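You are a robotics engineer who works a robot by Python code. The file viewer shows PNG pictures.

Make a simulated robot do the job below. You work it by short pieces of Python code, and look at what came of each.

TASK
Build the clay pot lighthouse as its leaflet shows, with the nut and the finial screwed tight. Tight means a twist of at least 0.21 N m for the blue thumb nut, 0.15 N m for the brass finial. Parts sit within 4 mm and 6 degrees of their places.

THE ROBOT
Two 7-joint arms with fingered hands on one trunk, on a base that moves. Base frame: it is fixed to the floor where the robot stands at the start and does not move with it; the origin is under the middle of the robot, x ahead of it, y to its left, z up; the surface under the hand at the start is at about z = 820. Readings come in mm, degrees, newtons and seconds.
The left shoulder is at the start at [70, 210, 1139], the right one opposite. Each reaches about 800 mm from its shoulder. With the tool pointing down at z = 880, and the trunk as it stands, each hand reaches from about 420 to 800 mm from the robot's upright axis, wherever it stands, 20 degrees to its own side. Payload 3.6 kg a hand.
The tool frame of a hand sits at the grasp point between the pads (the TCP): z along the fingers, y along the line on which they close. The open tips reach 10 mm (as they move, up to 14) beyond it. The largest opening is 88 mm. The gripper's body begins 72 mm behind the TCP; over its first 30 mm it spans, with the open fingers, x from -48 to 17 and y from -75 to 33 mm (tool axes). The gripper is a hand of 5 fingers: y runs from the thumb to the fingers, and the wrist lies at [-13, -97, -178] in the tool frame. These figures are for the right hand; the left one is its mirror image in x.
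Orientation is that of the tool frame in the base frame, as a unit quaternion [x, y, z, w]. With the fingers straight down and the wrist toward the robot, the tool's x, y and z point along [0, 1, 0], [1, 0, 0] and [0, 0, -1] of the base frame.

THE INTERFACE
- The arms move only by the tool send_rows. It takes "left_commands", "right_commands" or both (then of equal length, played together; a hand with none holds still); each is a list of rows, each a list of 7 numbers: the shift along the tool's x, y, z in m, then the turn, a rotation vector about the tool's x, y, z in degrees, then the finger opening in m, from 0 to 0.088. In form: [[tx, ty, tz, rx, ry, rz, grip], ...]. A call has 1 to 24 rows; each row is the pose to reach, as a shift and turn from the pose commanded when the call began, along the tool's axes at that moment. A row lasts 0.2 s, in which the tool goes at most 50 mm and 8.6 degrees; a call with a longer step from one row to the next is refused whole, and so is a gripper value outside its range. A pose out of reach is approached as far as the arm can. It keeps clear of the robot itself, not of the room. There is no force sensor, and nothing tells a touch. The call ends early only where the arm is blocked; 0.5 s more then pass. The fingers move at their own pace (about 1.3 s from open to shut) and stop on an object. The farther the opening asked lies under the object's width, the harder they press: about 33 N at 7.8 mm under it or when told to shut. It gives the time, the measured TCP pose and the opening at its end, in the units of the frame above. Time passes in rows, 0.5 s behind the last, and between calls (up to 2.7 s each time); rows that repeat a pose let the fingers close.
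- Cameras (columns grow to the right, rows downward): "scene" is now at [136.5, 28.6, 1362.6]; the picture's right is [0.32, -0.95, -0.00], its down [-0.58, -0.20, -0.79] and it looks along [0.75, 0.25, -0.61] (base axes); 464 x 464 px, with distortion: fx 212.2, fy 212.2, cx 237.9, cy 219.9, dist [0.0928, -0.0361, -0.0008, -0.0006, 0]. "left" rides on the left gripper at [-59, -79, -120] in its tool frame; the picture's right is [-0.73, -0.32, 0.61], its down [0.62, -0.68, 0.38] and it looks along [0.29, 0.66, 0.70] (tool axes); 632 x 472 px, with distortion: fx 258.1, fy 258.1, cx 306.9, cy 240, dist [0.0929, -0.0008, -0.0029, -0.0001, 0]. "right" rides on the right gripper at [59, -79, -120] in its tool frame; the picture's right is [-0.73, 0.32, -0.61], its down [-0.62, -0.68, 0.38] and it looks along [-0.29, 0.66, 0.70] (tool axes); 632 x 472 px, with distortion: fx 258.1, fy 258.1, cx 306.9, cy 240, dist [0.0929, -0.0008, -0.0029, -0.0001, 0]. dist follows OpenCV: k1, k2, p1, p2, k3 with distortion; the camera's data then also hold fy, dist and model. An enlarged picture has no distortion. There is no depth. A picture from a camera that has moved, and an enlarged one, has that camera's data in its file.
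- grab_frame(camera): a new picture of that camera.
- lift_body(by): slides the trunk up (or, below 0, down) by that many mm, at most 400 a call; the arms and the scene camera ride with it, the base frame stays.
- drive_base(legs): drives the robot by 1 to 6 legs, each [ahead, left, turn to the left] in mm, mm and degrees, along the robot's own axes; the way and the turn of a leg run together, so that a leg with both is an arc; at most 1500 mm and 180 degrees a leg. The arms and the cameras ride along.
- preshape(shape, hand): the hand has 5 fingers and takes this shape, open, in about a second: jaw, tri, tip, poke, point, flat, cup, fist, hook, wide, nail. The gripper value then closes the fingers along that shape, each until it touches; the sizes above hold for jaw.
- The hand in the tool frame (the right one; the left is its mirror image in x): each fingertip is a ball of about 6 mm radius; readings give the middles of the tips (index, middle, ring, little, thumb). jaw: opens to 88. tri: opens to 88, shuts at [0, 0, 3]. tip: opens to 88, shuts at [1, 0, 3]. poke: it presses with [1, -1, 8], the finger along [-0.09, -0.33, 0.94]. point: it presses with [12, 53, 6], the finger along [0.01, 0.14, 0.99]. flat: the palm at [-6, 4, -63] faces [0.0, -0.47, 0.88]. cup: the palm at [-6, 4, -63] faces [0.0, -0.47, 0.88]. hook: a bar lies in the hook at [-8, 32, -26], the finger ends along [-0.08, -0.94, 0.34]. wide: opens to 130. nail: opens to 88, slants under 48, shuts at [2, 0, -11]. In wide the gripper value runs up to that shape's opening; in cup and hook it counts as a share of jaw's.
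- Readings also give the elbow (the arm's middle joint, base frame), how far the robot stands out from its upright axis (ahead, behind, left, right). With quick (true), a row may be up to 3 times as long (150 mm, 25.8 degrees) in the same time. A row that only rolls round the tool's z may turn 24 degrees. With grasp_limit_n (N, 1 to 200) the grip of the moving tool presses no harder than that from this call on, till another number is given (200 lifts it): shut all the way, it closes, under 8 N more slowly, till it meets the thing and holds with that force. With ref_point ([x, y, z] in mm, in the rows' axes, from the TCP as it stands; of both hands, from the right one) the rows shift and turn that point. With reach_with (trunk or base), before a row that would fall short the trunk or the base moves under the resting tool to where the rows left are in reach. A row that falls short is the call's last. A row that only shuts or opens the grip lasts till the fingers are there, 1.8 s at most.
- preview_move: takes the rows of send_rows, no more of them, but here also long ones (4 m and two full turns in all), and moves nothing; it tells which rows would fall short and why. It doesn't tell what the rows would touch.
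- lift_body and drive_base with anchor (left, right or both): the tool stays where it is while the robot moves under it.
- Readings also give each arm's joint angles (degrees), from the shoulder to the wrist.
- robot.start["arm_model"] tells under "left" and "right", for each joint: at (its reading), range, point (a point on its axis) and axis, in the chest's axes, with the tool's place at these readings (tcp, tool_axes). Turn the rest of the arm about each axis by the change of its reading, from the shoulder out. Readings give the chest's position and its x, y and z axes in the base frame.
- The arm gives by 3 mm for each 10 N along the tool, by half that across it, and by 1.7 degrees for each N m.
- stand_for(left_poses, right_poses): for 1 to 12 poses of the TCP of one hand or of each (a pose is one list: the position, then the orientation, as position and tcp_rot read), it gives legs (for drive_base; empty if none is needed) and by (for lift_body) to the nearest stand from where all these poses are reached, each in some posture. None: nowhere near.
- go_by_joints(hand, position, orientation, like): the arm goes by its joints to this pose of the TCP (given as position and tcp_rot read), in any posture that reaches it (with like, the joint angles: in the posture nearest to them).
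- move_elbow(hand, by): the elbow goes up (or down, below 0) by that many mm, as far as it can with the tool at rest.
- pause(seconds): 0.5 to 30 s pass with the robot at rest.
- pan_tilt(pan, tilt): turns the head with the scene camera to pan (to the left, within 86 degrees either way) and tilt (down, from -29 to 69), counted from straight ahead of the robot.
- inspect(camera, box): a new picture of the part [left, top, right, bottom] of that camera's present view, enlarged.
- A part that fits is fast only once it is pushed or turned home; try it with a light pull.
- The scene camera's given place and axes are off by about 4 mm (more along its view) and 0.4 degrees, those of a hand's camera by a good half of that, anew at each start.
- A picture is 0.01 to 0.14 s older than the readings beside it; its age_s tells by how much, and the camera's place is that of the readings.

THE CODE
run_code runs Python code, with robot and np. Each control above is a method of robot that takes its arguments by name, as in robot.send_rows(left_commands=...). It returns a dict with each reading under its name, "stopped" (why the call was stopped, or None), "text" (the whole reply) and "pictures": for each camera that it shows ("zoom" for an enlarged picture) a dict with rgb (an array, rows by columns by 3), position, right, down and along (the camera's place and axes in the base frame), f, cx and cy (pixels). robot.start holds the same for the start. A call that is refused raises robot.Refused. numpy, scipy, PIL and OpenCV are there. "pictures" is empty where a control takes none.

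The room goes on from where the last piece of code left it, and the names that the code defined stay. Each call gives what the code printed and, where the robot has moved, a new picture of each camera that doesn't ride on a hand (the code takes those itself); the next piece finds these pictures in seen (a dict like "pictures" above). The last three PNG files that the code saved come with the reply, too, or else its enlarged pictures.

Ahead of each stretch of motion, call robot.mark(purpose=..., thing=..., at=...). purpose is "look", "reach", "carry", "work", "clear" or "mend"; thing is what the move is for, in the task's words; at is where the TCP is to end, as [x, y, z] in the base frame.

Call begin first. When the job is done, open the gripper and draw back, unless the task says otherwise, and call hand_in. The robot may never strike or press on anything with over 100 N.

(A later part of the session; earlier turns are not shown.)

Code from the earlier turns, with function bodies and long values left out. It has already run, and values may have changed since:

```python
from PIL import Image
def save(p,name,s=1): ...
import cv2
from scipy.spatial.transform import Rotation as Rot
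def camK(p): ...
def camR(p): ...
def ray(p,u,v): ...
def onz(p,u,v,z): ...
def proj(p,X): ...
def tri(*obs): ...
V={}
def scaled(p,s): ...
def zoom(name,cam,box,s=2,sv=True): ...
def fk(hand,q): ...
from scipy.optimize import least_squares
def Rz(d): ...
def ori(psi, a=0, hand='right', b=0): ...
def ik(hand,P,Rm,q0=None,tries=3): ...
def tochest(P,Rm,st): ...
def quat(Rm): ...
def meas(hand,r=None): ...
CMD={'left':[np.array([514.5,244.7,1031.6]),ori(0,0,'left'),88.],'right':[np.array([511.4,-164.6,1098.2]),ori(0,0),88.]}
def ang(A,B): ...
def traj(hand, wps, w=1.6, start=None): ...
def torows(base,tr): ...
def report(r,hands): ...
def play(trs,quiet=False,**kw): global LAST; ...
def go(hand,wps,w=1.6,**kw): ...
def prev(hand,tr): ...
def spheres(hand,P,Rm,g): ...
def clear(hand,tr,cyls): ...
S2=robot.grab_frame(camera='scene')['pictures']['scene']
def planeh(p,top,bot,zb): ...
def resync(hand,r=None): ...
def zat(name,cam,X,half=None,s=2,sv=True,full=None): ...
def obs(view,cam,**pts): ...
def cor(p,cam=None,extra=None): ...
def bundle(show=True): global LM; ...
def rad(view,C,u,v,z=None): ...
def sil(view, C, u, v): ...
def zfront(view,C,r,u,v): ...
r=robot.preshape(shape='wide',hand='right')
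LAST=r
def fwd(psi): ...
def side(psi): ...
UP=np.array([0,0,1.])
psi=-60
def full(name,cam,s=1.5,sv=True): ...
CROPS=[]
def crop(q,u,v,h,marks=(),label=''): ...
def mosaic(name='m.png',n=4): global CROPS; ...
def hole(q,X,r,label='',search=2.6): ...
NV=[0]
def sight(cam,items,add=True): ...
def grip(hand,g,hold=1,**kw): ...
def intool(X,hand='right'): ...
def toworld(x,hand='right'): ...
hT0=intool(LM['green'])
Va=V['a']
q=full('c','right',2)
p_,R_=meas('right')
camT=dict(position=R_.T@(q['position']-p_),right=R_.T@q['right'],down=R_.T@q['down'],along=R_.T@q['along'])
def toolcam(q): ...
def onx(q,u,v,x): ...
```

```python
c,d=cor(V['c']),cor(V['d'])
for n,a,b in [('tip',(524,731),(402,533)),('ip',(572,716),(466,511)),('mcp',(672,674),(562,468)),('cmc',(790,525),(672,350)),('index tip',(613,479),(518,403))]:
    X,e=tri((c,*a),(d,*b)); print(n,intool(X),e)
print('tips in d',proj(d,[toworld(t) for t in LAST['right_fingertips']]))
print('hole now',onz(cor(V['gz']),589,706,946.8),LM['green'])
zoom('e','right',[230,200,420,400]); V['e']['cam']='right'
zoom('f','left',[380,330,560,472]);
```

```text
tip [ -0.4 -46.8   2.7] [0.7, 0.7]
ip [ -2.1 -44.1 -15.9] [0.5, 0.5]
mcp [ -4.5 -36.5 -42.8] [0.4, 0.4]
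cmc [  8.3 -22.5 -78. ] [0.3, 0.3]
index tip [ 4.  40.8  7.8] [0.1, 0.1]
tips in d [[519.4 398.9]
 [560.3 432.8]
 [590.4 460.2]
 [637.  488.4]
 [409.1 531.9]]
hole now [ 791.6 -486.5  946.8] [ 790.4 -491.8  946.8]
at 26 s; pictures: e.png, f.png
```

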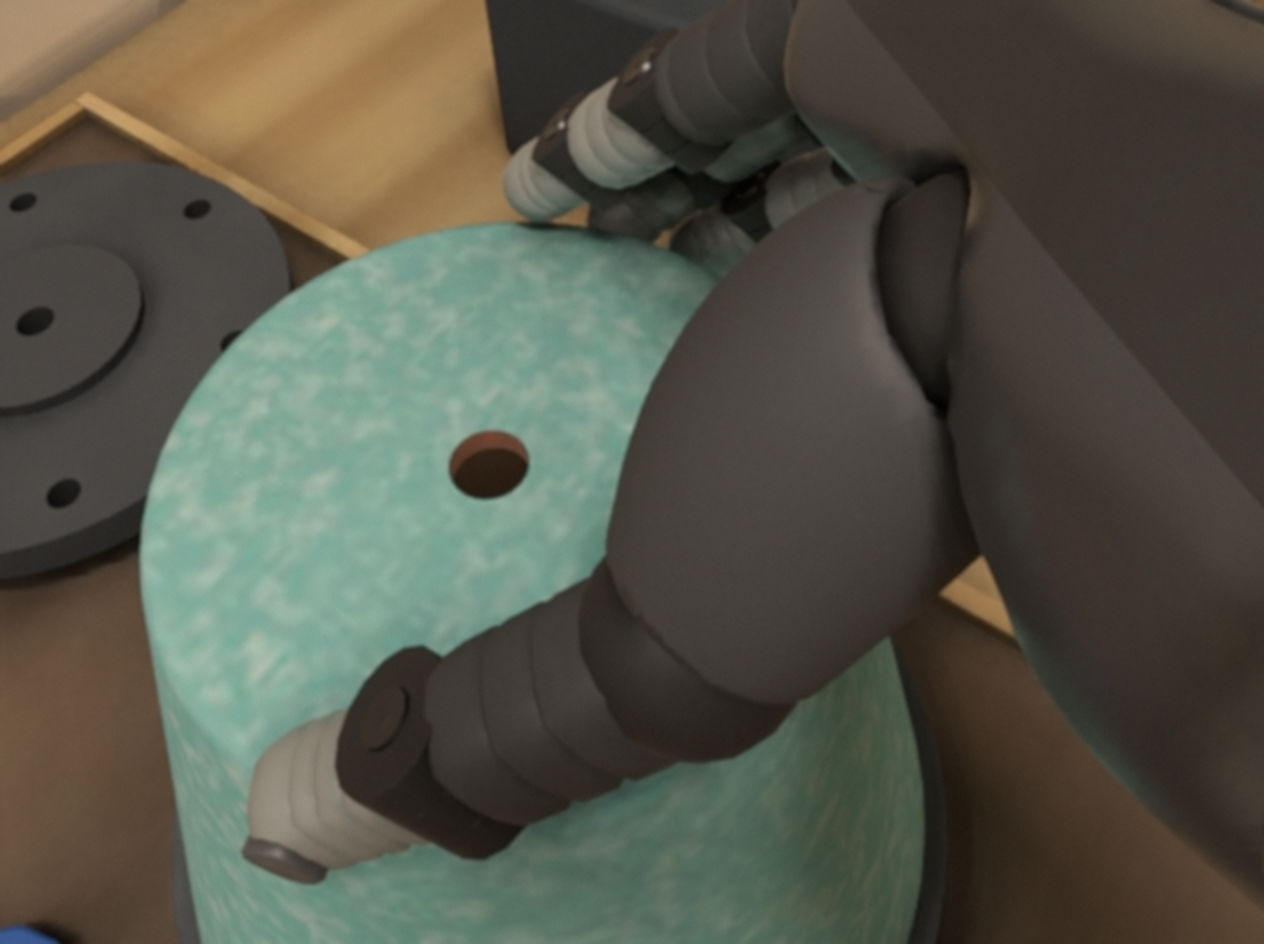

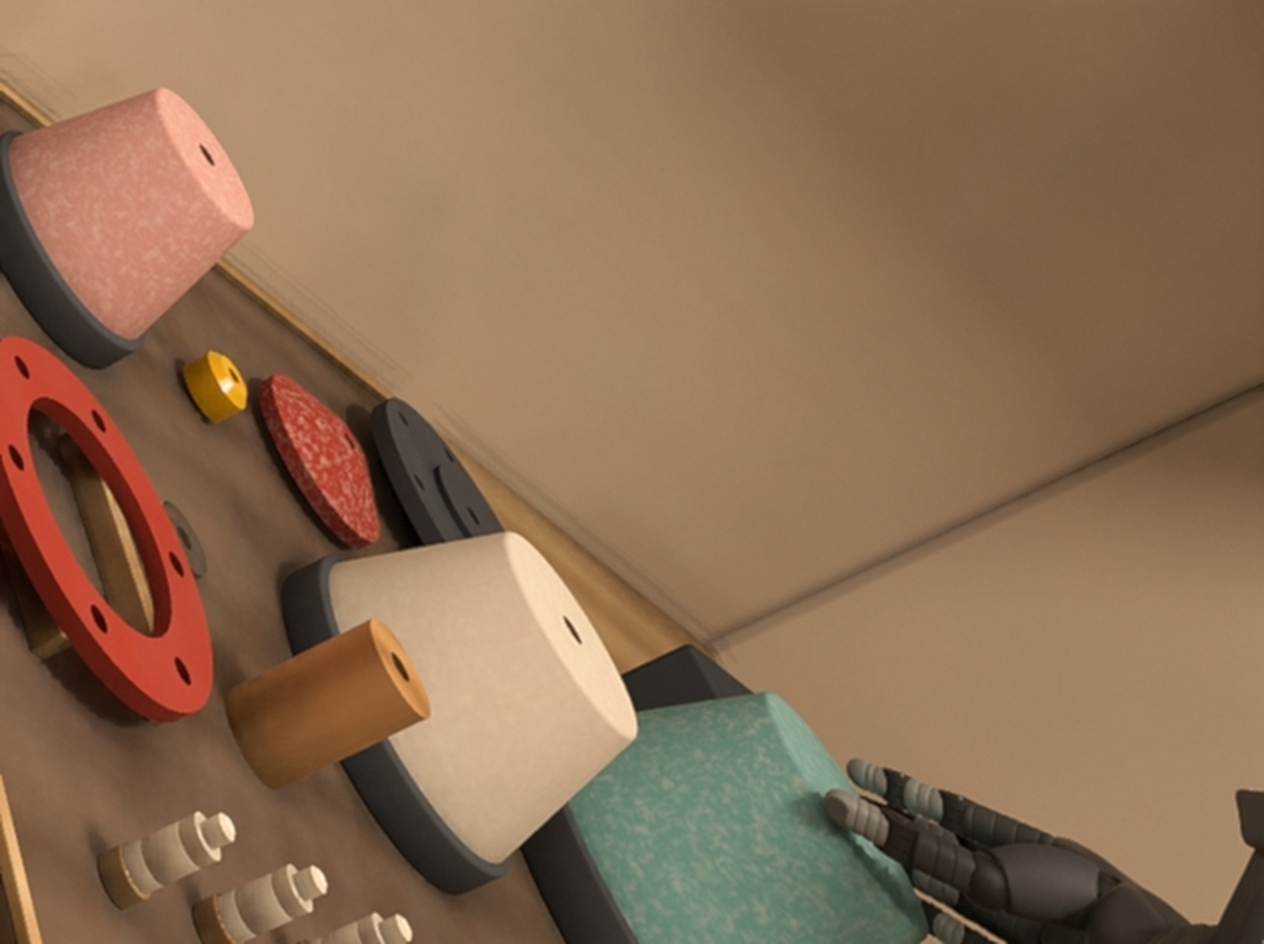

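```python
V['f']['cam']='left'
obs('f','left',pink=(207,154),cream=(572,630),sp_near=(400,667),lamp=(233,376),p1=(227,828),p2=(317,879),p3=(402,928),F=(22,366),A=(98,419),B=(176,564),C=(182,670),D=(99,618),E=(16,457))
bundle(show=['cream','pink','sp_near','sp_far','finial','washer','p1','tip','green']);
robot.mark(purpose='mend',thing='green pot',at=[795,-483,935])
grip('right',122)
s=sight('right',dict(green=5),add=False); q,uv=s['green']; GP=onz(cor(q),*uv,LM['green'][2]); print('pot',GP); mosaic()
G=GP-12*UP+7*fwd(psi)
go('right',[(G,ori(psi,30),None,15,6)])
G2=G-(meas('right')[0]-CMD['right'][0]); print(G2-G)
q=zat('gz','right',GP,110); print(proj(cor(q),GP)); zat('d','scene',GP,39);
```

```text
rms px 0.46 worst [('finial', 'r1', [1.0, -2.0]), ('peg', 'h1', [-2.0, -1.0]), ('finial', 't2', [0.0, 1.0]), ('peg', 't1', [1.0, 1.0])]
scene [-3.2, 0.58, 5.75, 0.25, 0.0, 0.07] +- [1.61, 1.25, 1.8, 0.11, 0.12, 0.11]
left [0.07, -0.52, -0.22, 0.13, -0.09, -0.28] +- [1.53, 1.28, 1.33, 0.12, 0.12, 0.14]
right [1.45, 3.29, -1.63, 0.11, 0.2, 0.03] +- [0.92, 0.99, 1.76, 0.1, 0.1, 0.11]
cream [ 777.5 -302.4  921.5] +- [1.6 0.9 1.6]
finial [920.8 -16.3 861.6] +- [4.1 1.1 3.1]
green [ 789.6 -491.8  947.1] +- [1.7 1.1 1.7]
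p1 [609.1 -63.8 869.3] +- [1.3 0.9 1.6]
pink [ 881.  -107.7  917.4] +- [2.  1.  1.7]
sp_far [ 955.5 -185.7  888.8] +- [7.9 1.8 5. ]
sp_near [ 713.4 -186.8  890.8] +- [1.5 0.9 1.7]
tip [ 513.4  333.4 1210.1] +- [1.4 1.3 1.3]
washer [ 781.6 -170.1  830.2] +- [3.2 1.1 3.2]
opening 124.0 tips [[5.4, 66.5, -8.8], [-8.8, 66.7, -7.7], [-23.0, 67.1, -11.3], [-36.8, 62.5, -27.9], [-0.6, -66.7, -9.8]] pos err [ 0.5 -0.3  0.3]
pot [ 789.8 -485.5  947.1]
right t 28.4 pos [ 796.5 -481.7  935.8] err [0.7 0.3 0.7] rot err [0.36, -0.16, 0.21] open 124.1 q [107.9, 113.8, -109.0, 93.3, 50.0, -52.7, 92.6] elb [368.5, -473.8, 1098.1]
stopped: None | chest [139.7, -25.2, 1136.5] base [138.2, -23.9, 29.8]
[-0.7 -0.3 -0.7]
[[611.7 445.8]]
at 28 s; pictures: scene, m.png, gz.png, d.png
```

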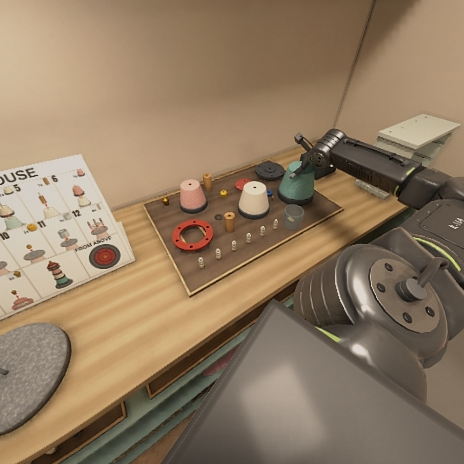

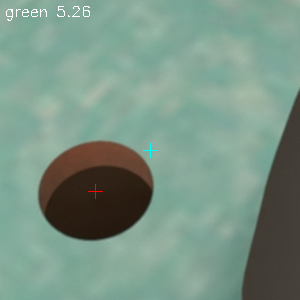

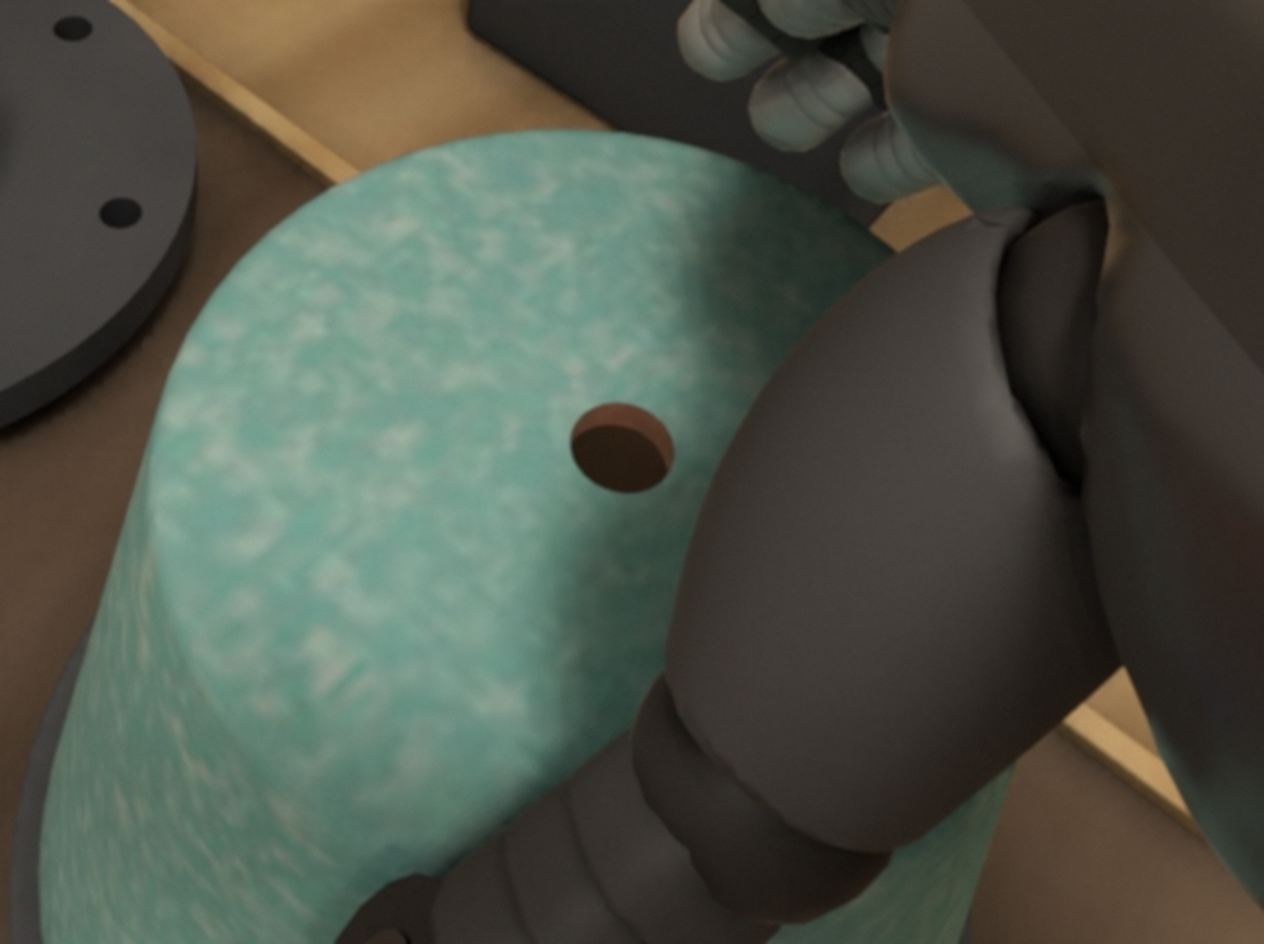

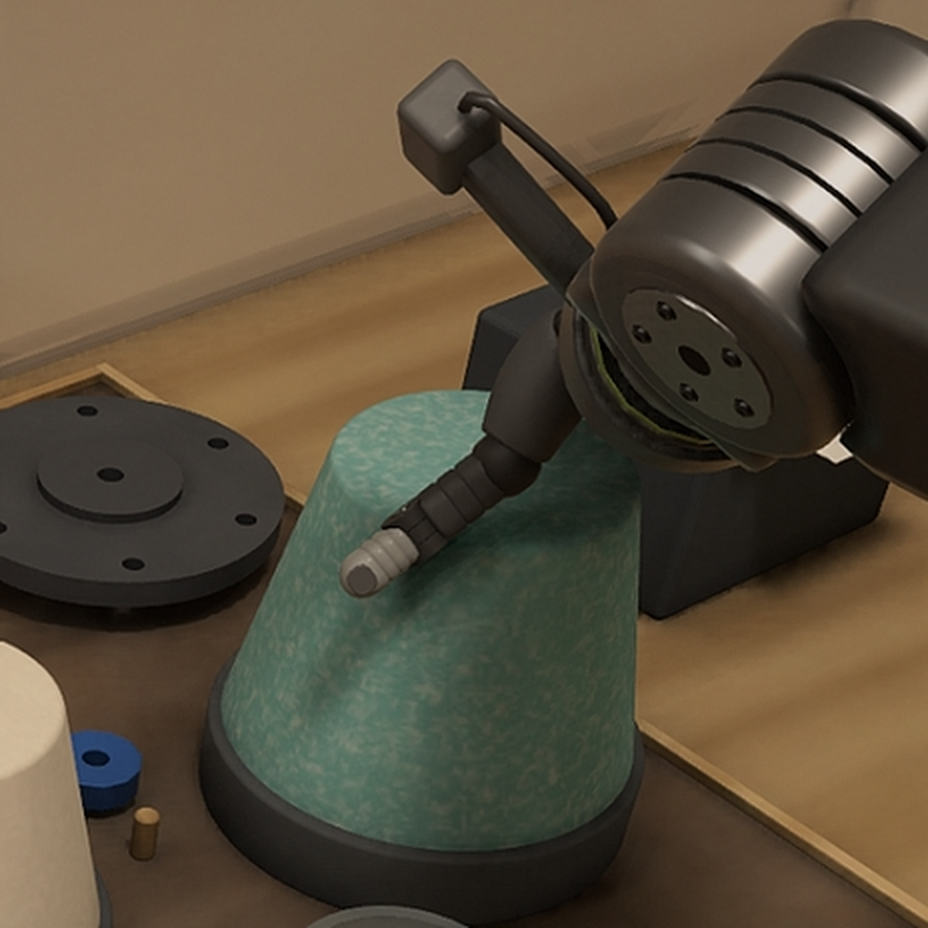

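```python
grip('right',70,hold=3)
q=zat('gz','right',GP,130); print(proj(cor(q),GP)); zat('d','scene',GP,39); zat('f','left',GP,53);
```

```text
opening 76.6 tips [[6.3, 43.1, 3.3], [-9.2, 47.5, 2.7], [-22.8, 47.1, 1.0], [-36.8, 39.8, -12.0], [1.9, -51.1, 1.7]] pos err [0.7 1.  2.8]
[[617.4 451.6]]
at 30 s; pictures: scene, gz.png, d.png, f.png
```

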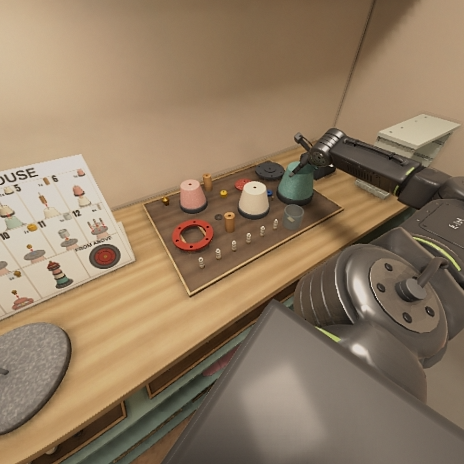

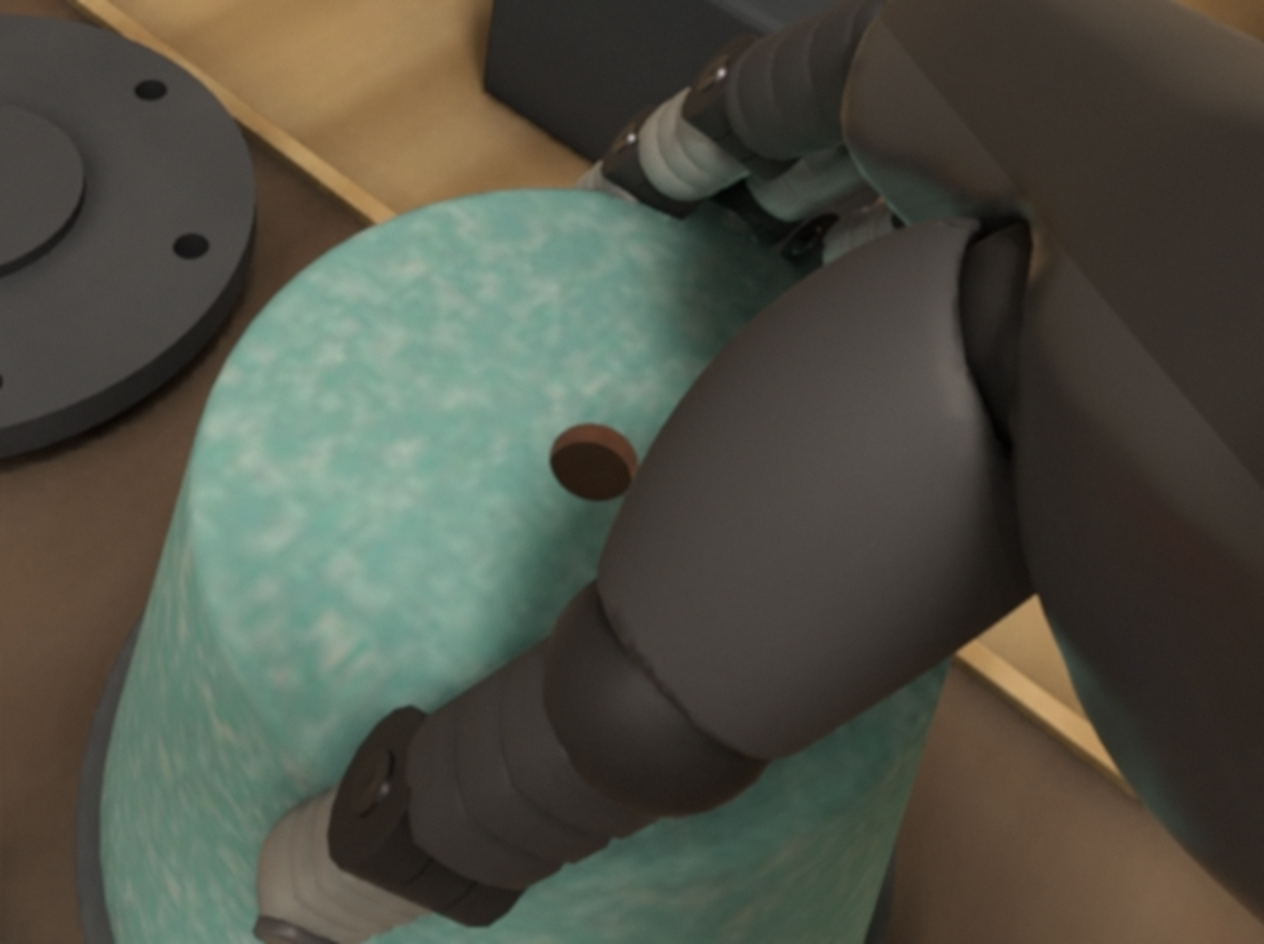

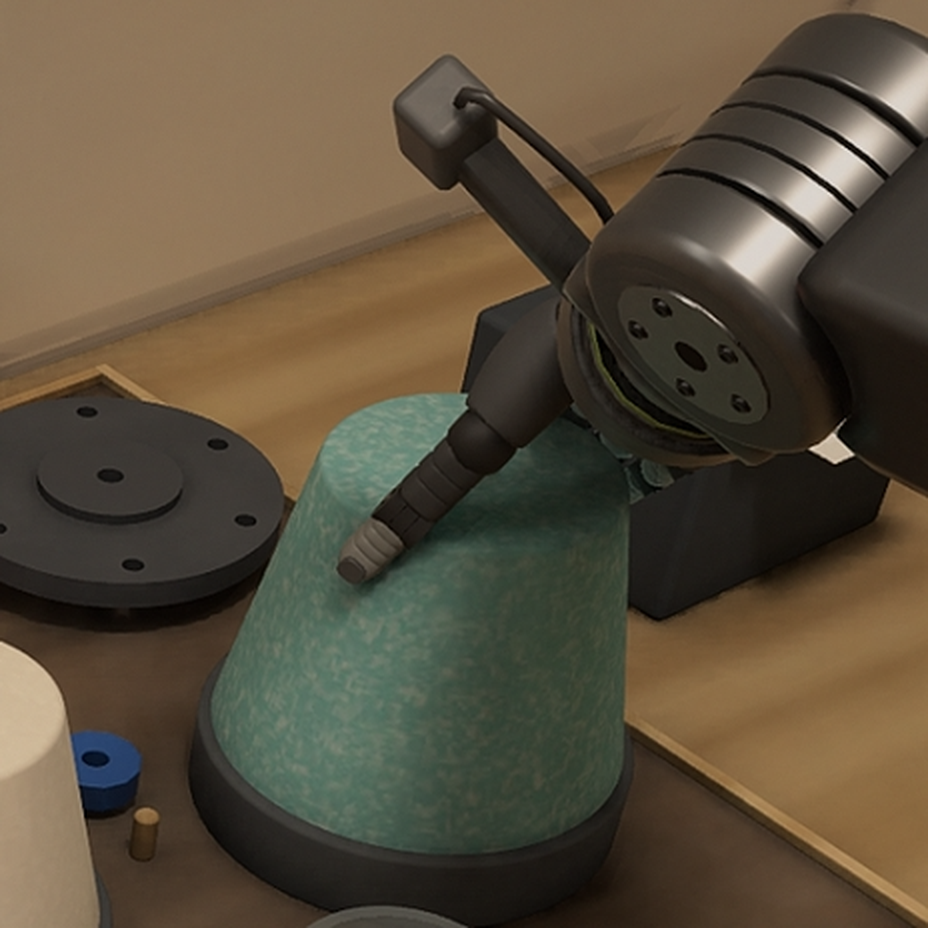

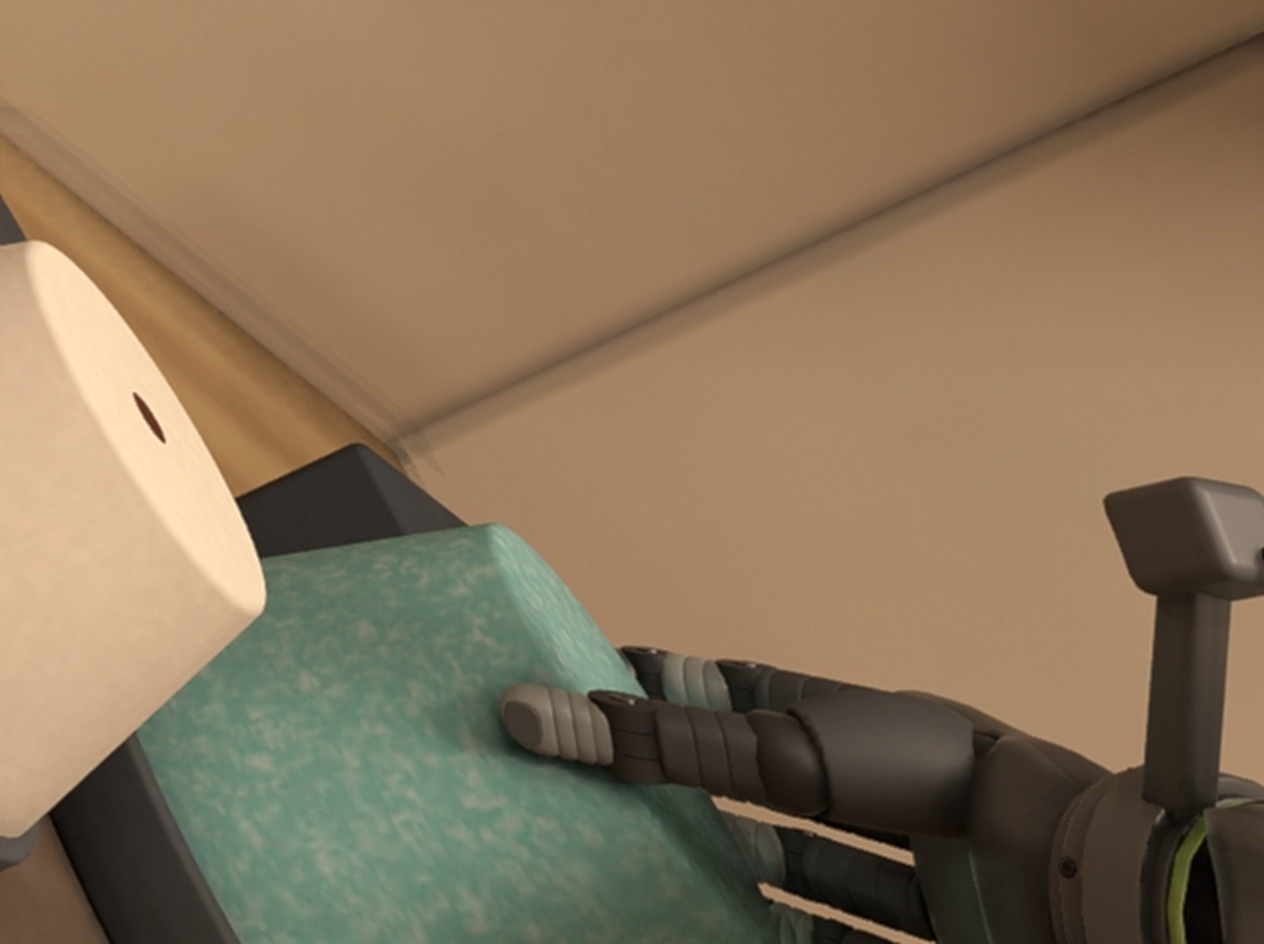

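```python
hT0=intool(onz(cor(V['gz']),594,462,GP[2])); print(hT0)
robot.mark(purpose='carry',thing='green pot',at=[513,333,957])
go('right',[(CMD['right'][0]+15*UP,None,None,6)])
print(LAST['right_fingertips'])
q=zat('gz','right',toworld(hT0),130); print(proj(cor(q),toworld(hT0))); zat('d','scene',GP,39);
```

```text
[ -0.6  -1.9 -10.9]
right t 32.0 pos [ 795.5 -482.   950.1] err [-0.3 -0.   0. ] rot err [0.27, -0.04, -0.06] open 82.8 q [107.6, 113.9, -106.1, 93.7, 51.1, -55.0, 91.0] elb [367.9, -472.3, 1101.5]
stopped: None | chest [140.0, -26.3, 1136.5] base [138.2, -23.9, 29.8]
[[5.2, 41.5, 3.2], [-10.2, 45.7, 3.0], [-23.3, 44.9, 0.9], [-37.1, 37.1, -10.8], [-1.9, -53.5, 0.3]]
[[614.2 450.7]]
at 32 s; pictures: scene, gz.png, d.png
```

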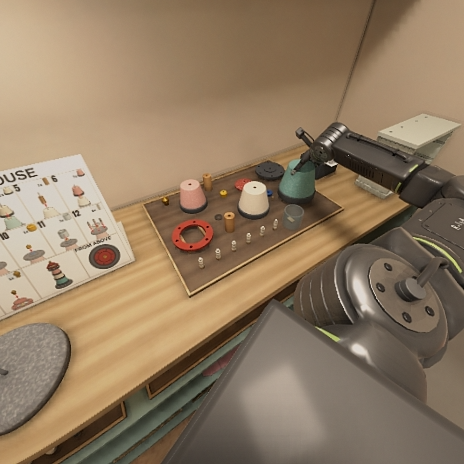

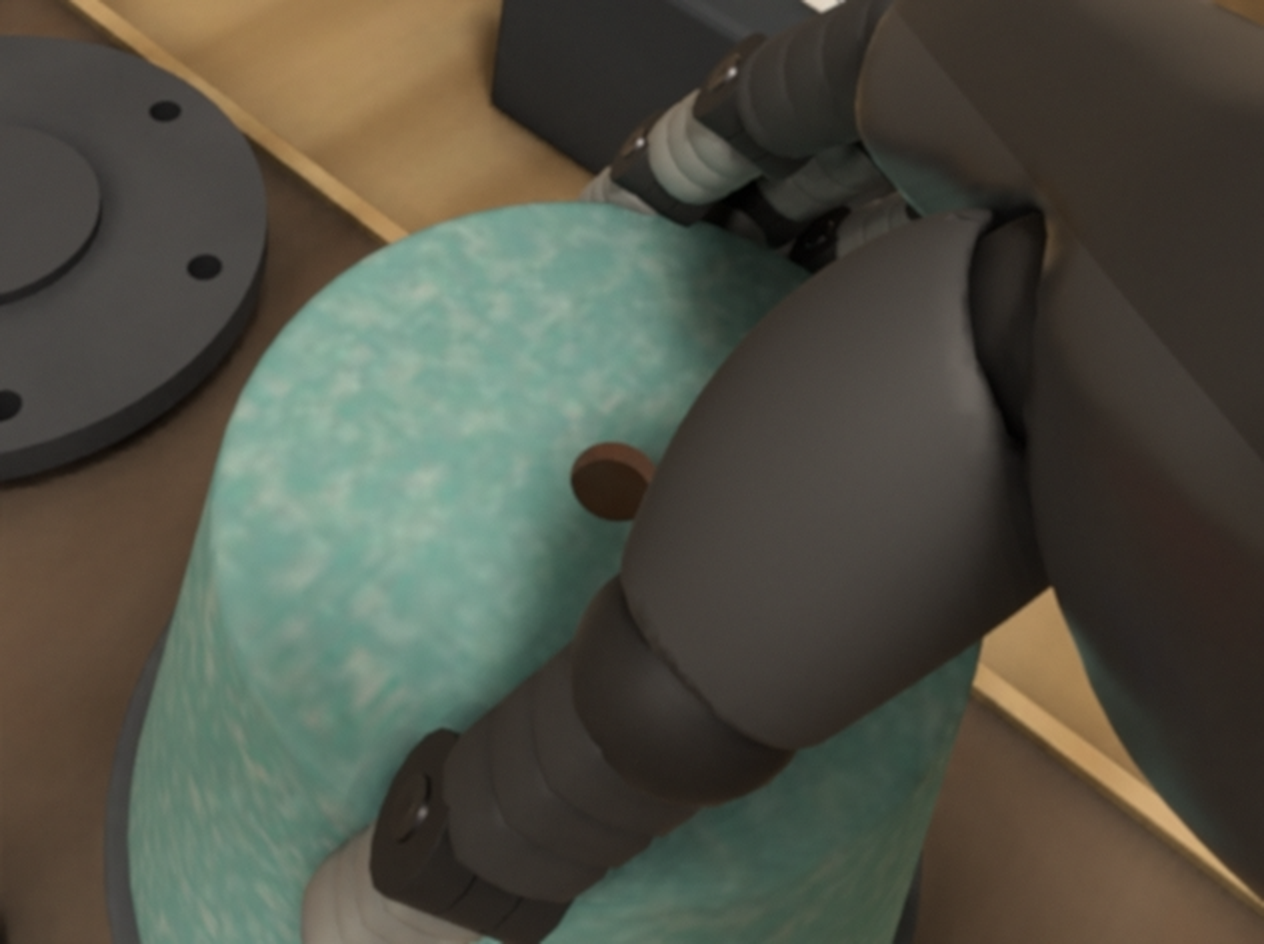

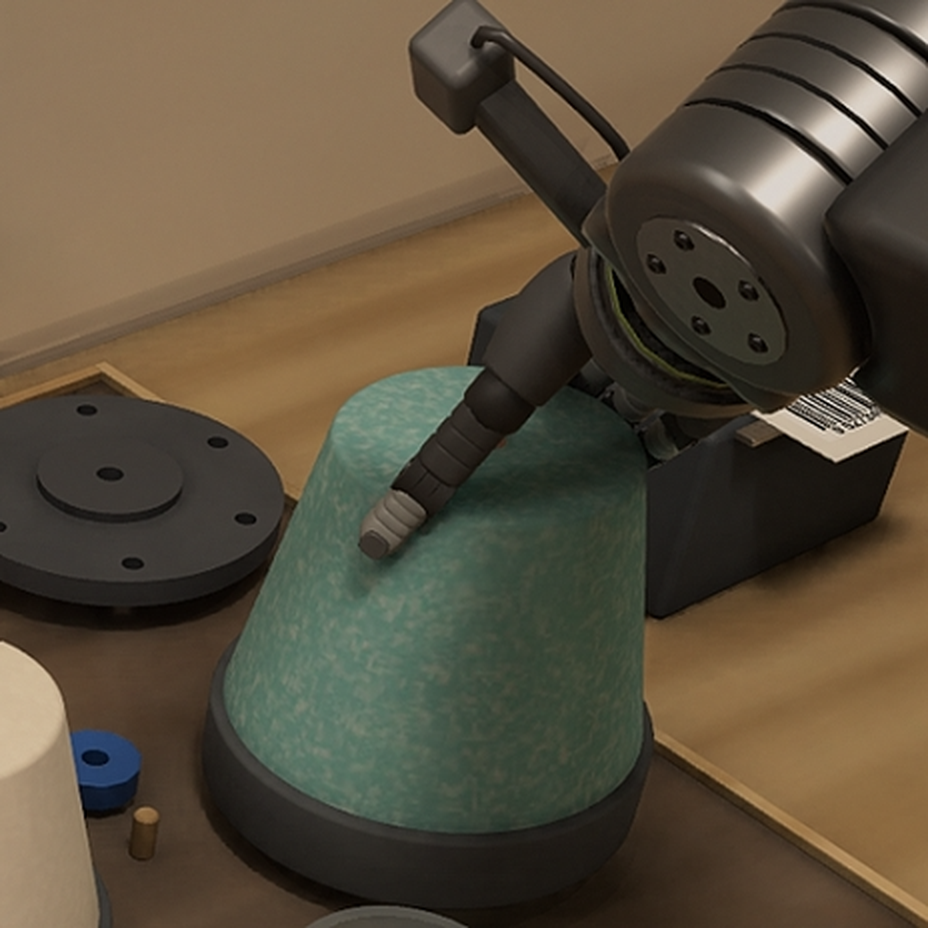

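```python
from scipy.ndimage import map_coordinates
from scipy.spatial import ConvexHull
# profiles: convex pieces of (r,z), z=0 at the top face; circles: (r,z) edges on faces seen from above
MOD={'green':dict(pieces=[[(41.5,0),(43,-.8),(43.8,-3),(62.8,-97)],[(66.5,-97),(67.5,-99),(67.5,-118),(66.5,-120)]],circ=[(5,0)]),
     'cream':dict(pieces=[[(35,0),(36.5,-.8),(37.3,-3),(53.6,-75)],[(57,-75),(58,-77),(58,-93),(57,-95)]],circ=[(5,0)]),
     'pink':dict(pieces=[[(30,0),(31.5,-.8),(32.3,-3),(46.5,-72)],[(49.5,-72),(50.5,-74),(50.5,-88),(49.5,-90)]],circ=[(5,0)]),
     'spacer':dict(pieces=[[(16,0),(16,-63)]],circ=[(4.8,0)]),
     'rod':dict(pieces=[[(2,0),(3,-1.2),(3,-72)],[(4,-75),(4,-250)]],circ=[])}
def axisR(t): return Rot.from_rotvec([t[0],t[1],t[2] if len(t)>2 else 0],degrees=True).as_matrix()
def pinh(c,X):
    Xc=(X-c['position'])@camR(c); return np.c_[Xc[:,0]/Xc[:,2]*c['f']+c['cx'],Xc[:,1]/Xc[:,2]*c['fy']+c['cy']]
def outline(m,c,P,t,step=9):
    R=axisR(t); th=np.linspace(0,2*np.pi,97)[:-1]; out=[];nrm=[];polys=[];own=[]
    for k,pc in enumerate(m['pieces']):
        L=np.vstack([np.c_[r*np.cos(th),r*np.sin(th),np.full(96,z)] for r,z in pc]); uv=pinh(c,L@R.T+P); h=ConvexHull(uv).vertices; polys.append(uv[h].astype(np.float32)); acc=0
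        for a,b in zip(h,np.roll(h,-1)):
            d=uv[b]-uv[a]; l=np.linalg.norm(d)
            while acc<l: out.append(L[a]+(L[b]-L[a])*acc/l); nrm.append([d[1]/l,-d[0]/l]); own.append(k); acc+=step
            acc-=l
    keep=[all(cv2.pointPolygonTest(pl,tuple(map(float,u)),True)<-3 for j,pl in enumerate(polys) if j!=k) for u,k in zip(pinh(c,np.array(out)@R.T+P),own)] if out else []
    out=[o for o,k in zip(out,keep) if k]; nrm=[o for o,k in zip(nrm,keep) if k]
    for ci in m['circ']:
        r,z=ci[:2]; cx,cy=(ci[2:4] if len(ci)>2 else (0,0))
        if (R.T@(c['position']-P))[2]>z+25:
            u0=pinh(c,np.array([[cx,cy,z]])@R.T+P); n=int(np.clip(2*np.pi*r*c['f']/np.linalg.norm(c['position']-P)/step*1.5,12,200)); a=np.linspace(0,2*np.pi,n,endpoint=False)
            L=np.c_[cx+r*np.cos(a),cy+r*np.sin(a),np.full(n,z)]; uv=pinh(c,L@R.T+P); d=np.roll(uv,-1,0)-np.roll(uv,1,0); d/=np.linalg.norm(d,axis=1)[:,None]
            out+=list(L); nrm+=list(np.c_[d[:,1],-d[:,0]])
    return np.array(out),np.array(nrm)
def fit(m,views,P,t=(0,0),rng=(5,2.5,1.2,.7,.5),sp=(6,6,6),st=4,show=True,name='fit.png',zr=None,crop_=None,pr=True):
    m=MOD[m] if isinstance(m,str) else m; P0=np.array(P,float); t0=np.array(t,float); x=np.r_[P0,t0]; C=[cor(q) for q in views]
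    I=[cv2.GaussianBlur(cv2.cvtColor(q['rgb'].astype(np.float32)/255,cv2.COLOR_RGB2Lab),(0,0),1.6)*[1,1.5,1.5] for q in views]
    for rg in rng:
        D=[]
        for c,im in zip(C,I):
            L,N=outline(m,c,x[:3],x[3:]); W=L@axisR(x[3:]).T+x[:3]; uv=pinh(c,W); sc=c['f']/((x[:3]-c['position'])@c['along']); n=max(int(rg*sc),3); H,Wd=im.shape[:2]
            ok=(uv[:,0]>4)&(uv[:,1]>4)&(uv[:,0]<Wd-5)&(uv[:,1]<H-5)
            if zr: ok&=(L[:,2]>=zr[0])&(L[:,2]<=zr[1])
            L,N,uv=L[ok],N[ok],uv[ok]; s=np.arange(-n-2,n+3); T=np.c_[-N[:,1],N[:,0]]
            pr_=sum(np.stack([map_coordinates(im[...,k],[(uv[:,1,None]+s*N[:,1,None]+o*T[:,1,None]),(uv[:,0,None]+s*N[:,0,None]+o*T[:,0,None])],order=1,mode='nearest') for k in range(3)],-1) for o in(-3,0,3))/3
            g=np.linalg.norm(pr_[:,2:]-pr_[:,:-2],axis=2); s=s[1:-1]; j=np.argmax((g*np.exp(-.5*(s/(n*1.1))**2))[:,1:-1],1)+1; ii=np.arange(len(j))
            a,b,d=g[ii,j-1],g[ii,j],g[ii,j+1]; good=(b>=a)&(b>=d)&(b>1.2); off=s[j]+np.clip(.5*(a-d)/(a-2*b+d-1e-9),-.5,.5)
            D.append((c,L[good],N[good],(uv+off[:,None]*N)[good],sc,len(L)))
        def res(y): return np.r_[np.concatenate([((pinh(c,L@axisR(y[3:]).T+y[:3])-e)*N).sum(1)/sc/max(.15,rg*.2) for c,L,N,e,sc,_ in D]),(y[:3]-P0)/np.array(sp),(y[3:]-t0)/np.array(st)]
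        x=least_squares(res,x,loss='cauchy').x
    ims=[];info=[]
    for (c,L,N,e,sc,nt),q in zip(D,views):
        rr=((pinh(c,L@axisR(x[3:]).T+x[:3])-e)*N).sum(1)/sc; info.append('%s %d/%d'%(q['cam'],(abs(rr)<.3).sum(),nt))
        if show:
            im=q['rgb'].copy(); Lo,_=outline(m,c,x[:3],x[3:]); uv=pinh(c,Lo@axisR(x[3:]).T+x[:3])
            for u in uv: cv2.circle(im,(int(round(u[0])),int(round(u[1]))),2,(255,0,255),-1)
            for u,k in zip(e,rr):
                if abs(k)<.3: cv2.circle(im,(int(round(u[0])),int(round(u[1]))),2,(0,255,0),-1)
            if im.shape[1]>im.shape[0]: o=(im.shape[1]-im.shape[0])//2; im=im[:,o:o+im.shape[0]]
            ims.append(cv2.resize(im,(620,620),interpolation=cv2.INTER_AREA))
    if show: Image.fromarray(np.hstack(ims)).save(name)
    if pr: print('fit',np.round(x[:3],2).tolist(),'tilt',np.round(x[3:],2).tolist(),info)
    return x[:3],x[3:]
def shots(X,size,cams=('scene','left','right')):
    out=[]
    for cam in cams:
        F=robot.grab_frame(camera=cam)['pictures'][cam]; d=(np.array(X)-F['position']); H,W=F['rgb'].shape[:2]
        k=np.linalg.norm(d)/(d@F['along']); half=max(size/2*F['f']/(d@F['along'])*k*W/H,W/12)
        q=zat('_'+cam,cam,X,min(half,W/2),sv=False,full=F); out.append(q)
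    return out
Pg=toworld(hT0); vs=shots(Pg-55*UP,170,('scene','right'))
Pg,tg=fit('green',vs,Pg-2*UP); print(intool(Pg))
```

```text
fit [788.36, -480.99, 955.68] tilt [-3.17, -0.16] ['scene 40/192', 'right 110/280']
[-2.1 -4.5 -7.7]
at 32 s; pictures: fit.png
```

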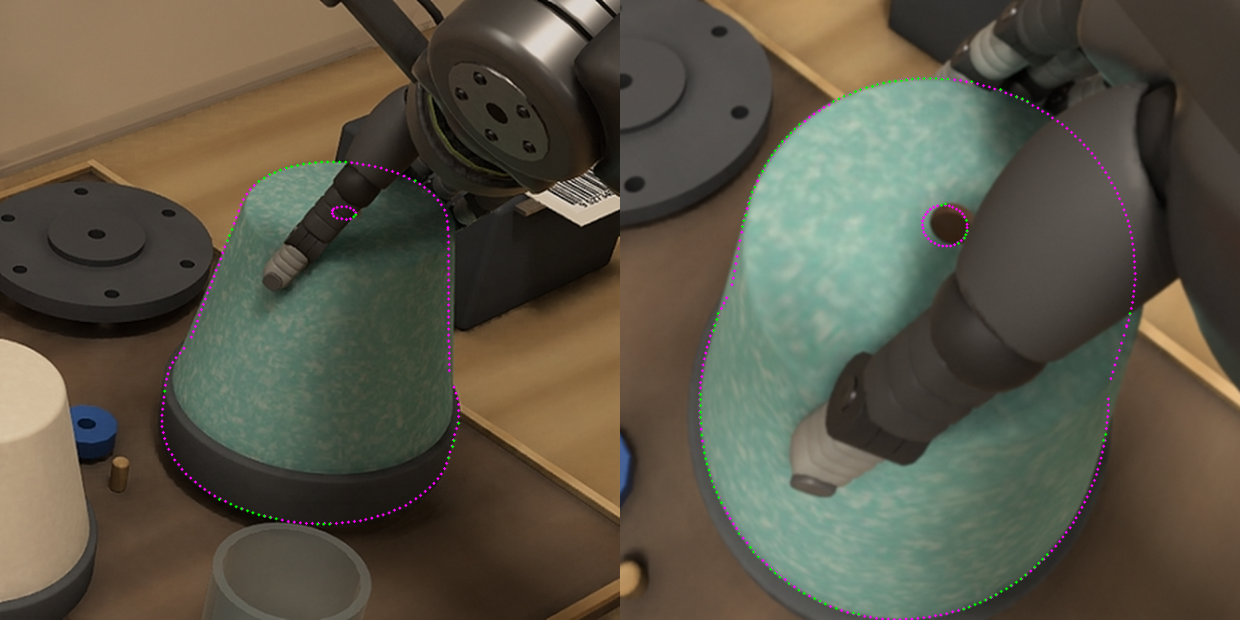

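```python
def potmod(rt,rb,h,rh=5): return dict(pieces=[[(rt-2.6,0),(rt-1,-.7),(rt,-2.5),(rb,-h)]],circ=[(rh,0)])
def edges(m,q,P,t,rg):
    c=cor(q); im=cv2.GaussianBlur(cv2.cvtColor(q['rgb'].astype(np.float32)/255,cv2.COLOR_RGB2Lab),(0,0),1.6)*[1,1.5,1.5]
    L,N=outline(m,c,P,t); uv=pinh(c,L@axisR(t).T+P); sc=c['f']/((P-c['position'])@c['along']); n=max(int(rg*sc),3); H,Wd=im.shape[:2]
    ok=(uv[:,0]>4)&(uv[:,1]>4)&(uv[:,0]<Wd-5)&(uv[:,1]<H-5); L,N,uv=L[ok],N[ok],uv[ok]; s=np.arange(-n-2,n+3)
    pr_=np.stack([map_coordinates(im[...,k],[(uv[:,1,None]+s*N[:,1,None]),(uv[:,0,None]+s*N[:,0,None])],order=1,mode='nearest') for k in range(3)],-1)
    g=np.linalg.norm(pr_[:,2:]-pr_[:,:-2],axis=2); s=s[1:-1]; j=np.argmax(g[:,1:-1],1)+1; ii=np.arange(len(j)); a,b,d=g[ii,j-1],g[ii,j],g[ii,j+1]; good=(b>=a)&(b>=d)&(b>1.5)
    return c,L[good],N[good],(uv+(s[j]+np.clip(.5*(a-d)/(a-2*b+d-1e-9),-.5,.5))[:,None]*N)[good],sc
def shapefit(par,views,P):
    par=np.array(par,float); P=np.array(P,float)
    for rg in (2.5,1.5,1,.7):
        D=[edges(potmod(*par),V[v],P,(0,0),rg) for v in views]
        def res(y):
            o=[]
            for i,(c,L,N,e,sc) in enumerate(D):
                r=np.hypot(L[:,0],L[:,1]); u=np.clip(-L[:,2]/par[2],0,1); dr=np.where(r<10,y[3],y[0]*(1-u)+y[1]*u); M=np.c_[L[:,:2]*(1+dr/r)[:,None],L[:,2]-u*y[2]]
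                o.append(((pinh(c,M+P+y[4:7]+y[7+3*i:10+3*i])-e)*N).sum(1)/sc/.25)
            return np.r_[np.concatenate(o),y[7:]/.3,y[:7]/5]
        y=least_squares(res,np.zeros(7+3*len(D)),loss='cauchy').x; par+=y[:4]; P+=y[4:7]
    print(np.round(par,2).tolist(),P); return potmod(*par)
MOD['green']=shapefit((43.8,62.8,97,5),['t1','s2','h1'],LM['green'])
MOD['cream']=shapefit((37.3,53.6,75,5),['t1','t3','h2','f'],LM['cream']) if 0 else shapefit((37.3,53.6,75,5),['t1','t3','h2'],LM['cream'])
MOD['pink']=shapefit((32.3,46.5,72,5),['t2','s1','r1'],LM['pink'])
vs=shots(Pg-55*UP,170); Pg,tg=fit('green',vs,toworld(hT0)-2*UP); print(intool(Pg))
```

```text
[44.5, 63.89, 92.53, 4.89] [ 788.5 -491.1  947.9]
[37.6, 54.01, 73.12, 4.99] [ 777.1 -302.2  922. ]
[32.38, 45.97, 69.95, 4.92] [ 880.  -107.7  918.1]
fit [787.26, -481.96, 957.14] tilt [-0.52, 0.67] ['scene 29/180', 'left 27/168', 'right 182/298']
[-2.6 -4.2 -9.7]
at 32 s; pictures: fit.png
```

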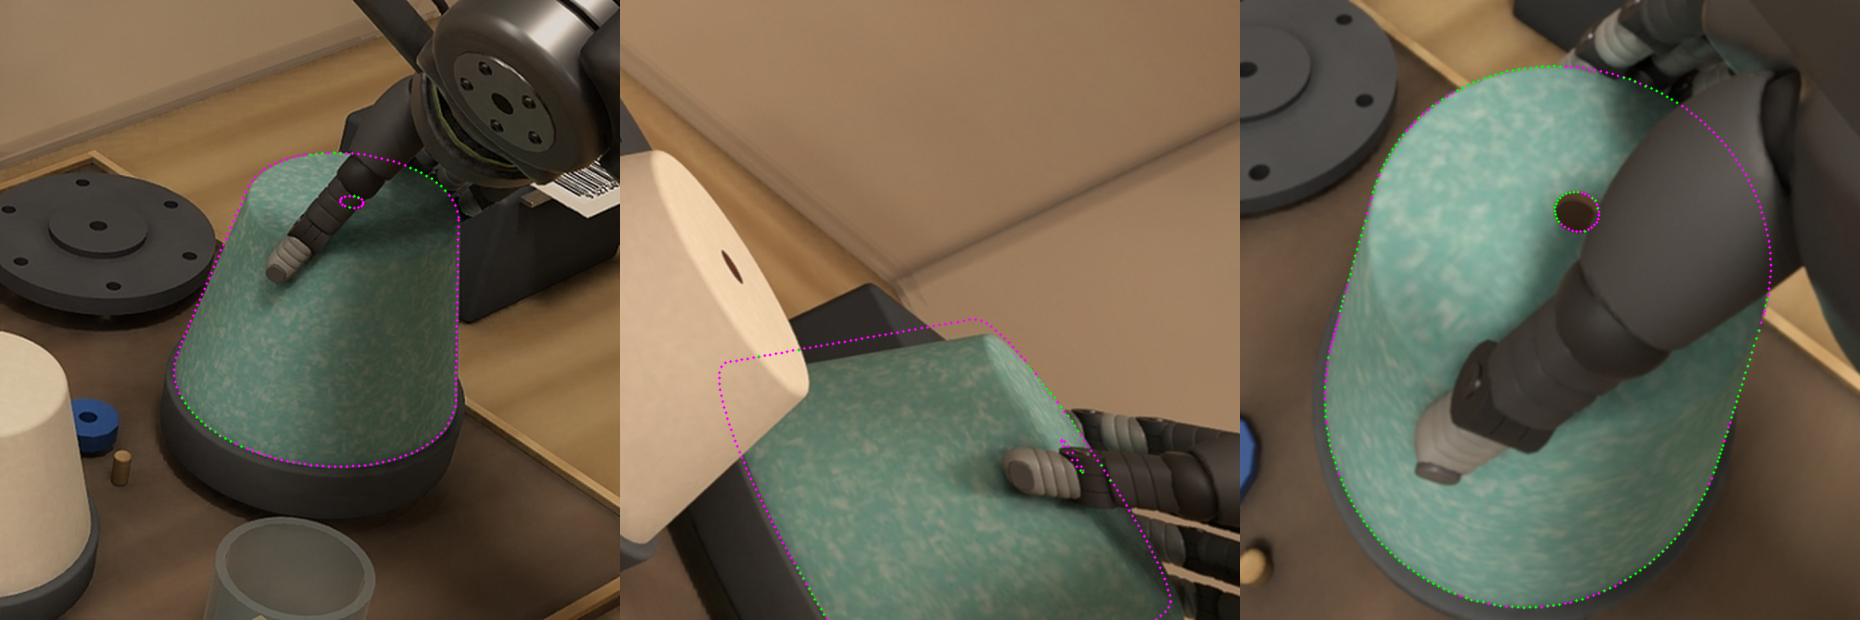

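```python
hT=intool(Pg); tT=meas('right')[1].T@axisR(tg)
def lift(by):
    global LAST
    z0=LAST['chest position'][2]; e={h:meas(h)[0] for h in CMD}; r=robot.lift_body(by=by); LAST=r
    for h in CMD: CMD[h][0]=CMD[h][0]+by*UP
    print('dz',[(h,meas(h)[0]-e[h]) for h in CMD]); report(r,['right'])
lift(120); print(LAST['right_fingertips'])
ROD=np.array([513.4,333.4,0]); TIPZ=1210.1
def tcp_for(X,Rm,hT): return np.array(X,float)-Rm@hT
R1_=ori(55,30); T1=tcp_for(ROD+(TIPZ+120+20)*UP,R1_,hT)
tr=traj('right',[((740,-250,1230),ori(-25,30),None,38),((660,110,1350),ori(25,30),None,38),(T1,R1_,None,32)],w=3); prev('right',tr)
vs=shots(toworld(hT)-55*UP,170,('scene','right')); Pg,tg=fit('green',vs,toworld(hT)); print(intool(Pg))
```

```text
dz [('left', array([ -1.3,   1.7, 119.8])), ('right', array([  0.4,  -0.1, 118.7]))]
right t 34.0 pos [ 795.9 -482.1 1068.8] err [ 0.1 -0.1 -1.3] rot err [0.14, -0.08, 0.02] open 82.8 q [108.3, 113.9, -106.5, 93.7, 50.9, -55.2, 90.8] elb [365.6, -474.8, 1216.2]
stopped: None | chest [139.4, -26.4, 1256.5] base [138.2, -23.9, 29.8]
[[5.2, 41.5, 3.2], [-10.2, 45.7, 3.0], [-23.3, 44.9, 0.9], [-35.6, 36.7, -11.4], [1.2, -52.9, -0.2]]
30 rows; every row is in reach
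right fingertips at the last pose, as now bent (base frame): [[528.0, 378.0, 1343.0], [542.0, 374.0, 1336.0], [551.0, 366.0, 1331.0], [561.0, 350.0, 1335.0], [478.0, 297.0, 1344.0]]
fit [787.49, -481.68, 1076.05] tilt [0.31, -0.05] ['scene 149/179', 'right 69/297']
[-2.5 -4.6 -9.8]
at 34 s; pictures: scene, fit.png
```

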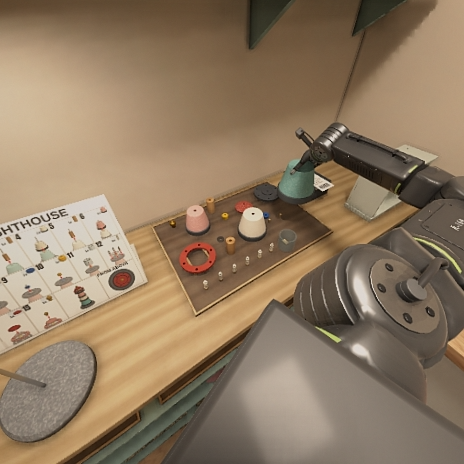

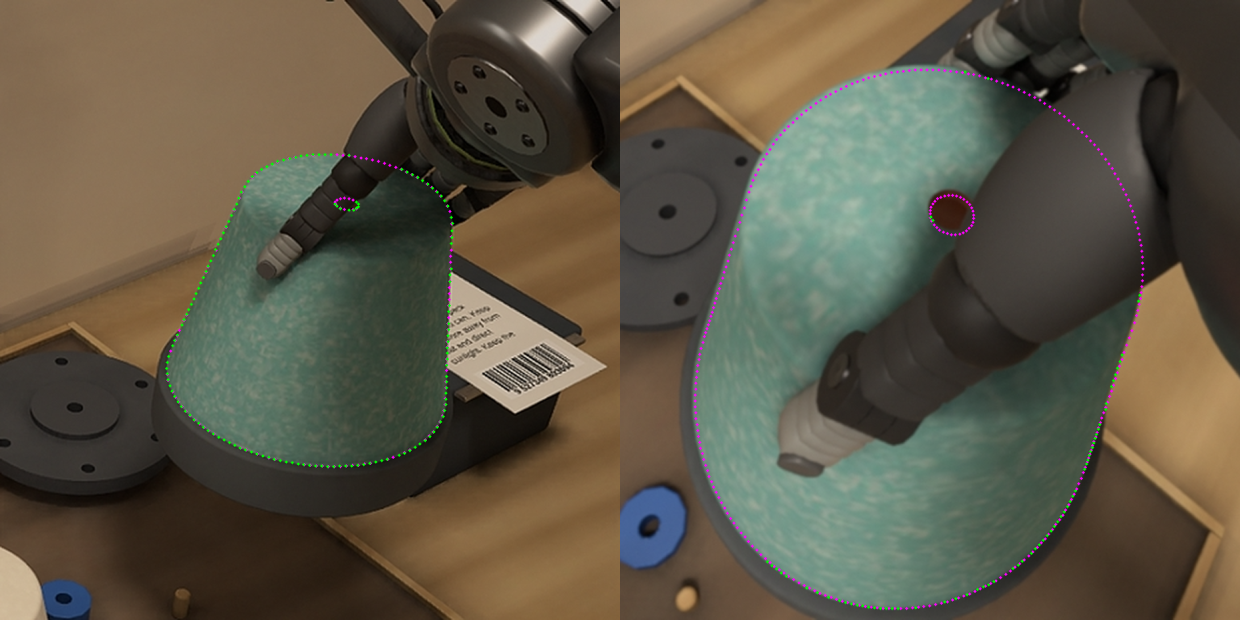

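```python
def onu(p,u,v,U):
    n=Rz(11)@[1,0,0]; o,w=ray(p,u,v); return o+w*(U-o@n)/(w@n)
print('bracket tip',onu(S2,122,60,965),'shelf at wall',onu(S2,120,20,965),onu(seen['scene'],250,47,965))
assert onu(S2,120,20,965)[2]>1600
r=robot.pan_tilt(pan=10,tilt=33); LAST=r
def rodfix(views,show=False):
    return fit('rod',views,ROD+TIPZ*UP,st=.3,sp=(3,3,3),show=show,name='rod.png')
vs=shots(ROD+1170*UP,150,('scene','left')); rodfix(vs,True)
play({'right':tr})
vs=shots(ROD+1270*UP,260); Pg,tg=fit('green',vs,toworld(hT)); print(intool(Pg))
```

```text
bracket tip [ 811.7  881.3 1355.9] shelf at wall [ 818.2  848.2 1459.9] [1061.4 -403.1 1357. ]
Traceback (most recent call last):
  File "code34", line 4, in <module>
    assert onu(S2,120,20,965)[2]>1600
           ^^^^^^^^^^^^^^^^^^^^^^^^^^
AssertionError
at 34 s; pictures: none, as the robot has not moved
```

```python
r=robot.pan_tilt(pan=10,tilt=30); LAST=r
def rodfix(views,show=False):
    return fit('rod',views,ROD+TIPZ*UP,st=.3,sp=(3,3,3),show=show,name='rod.png')
vs=shots(ROD+1170*UP,150,('scene','left')); rodfix(vs,True)
full('a','scene',2); full('b','left',1.5);
```

```text
fit [514.22, 333.86, 1210.13] tilt [0.23, -0.16] ['scene 84/135', 'left 76/224']
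at 36 s; pictures: scene, rod.png, a.png, b.png
```

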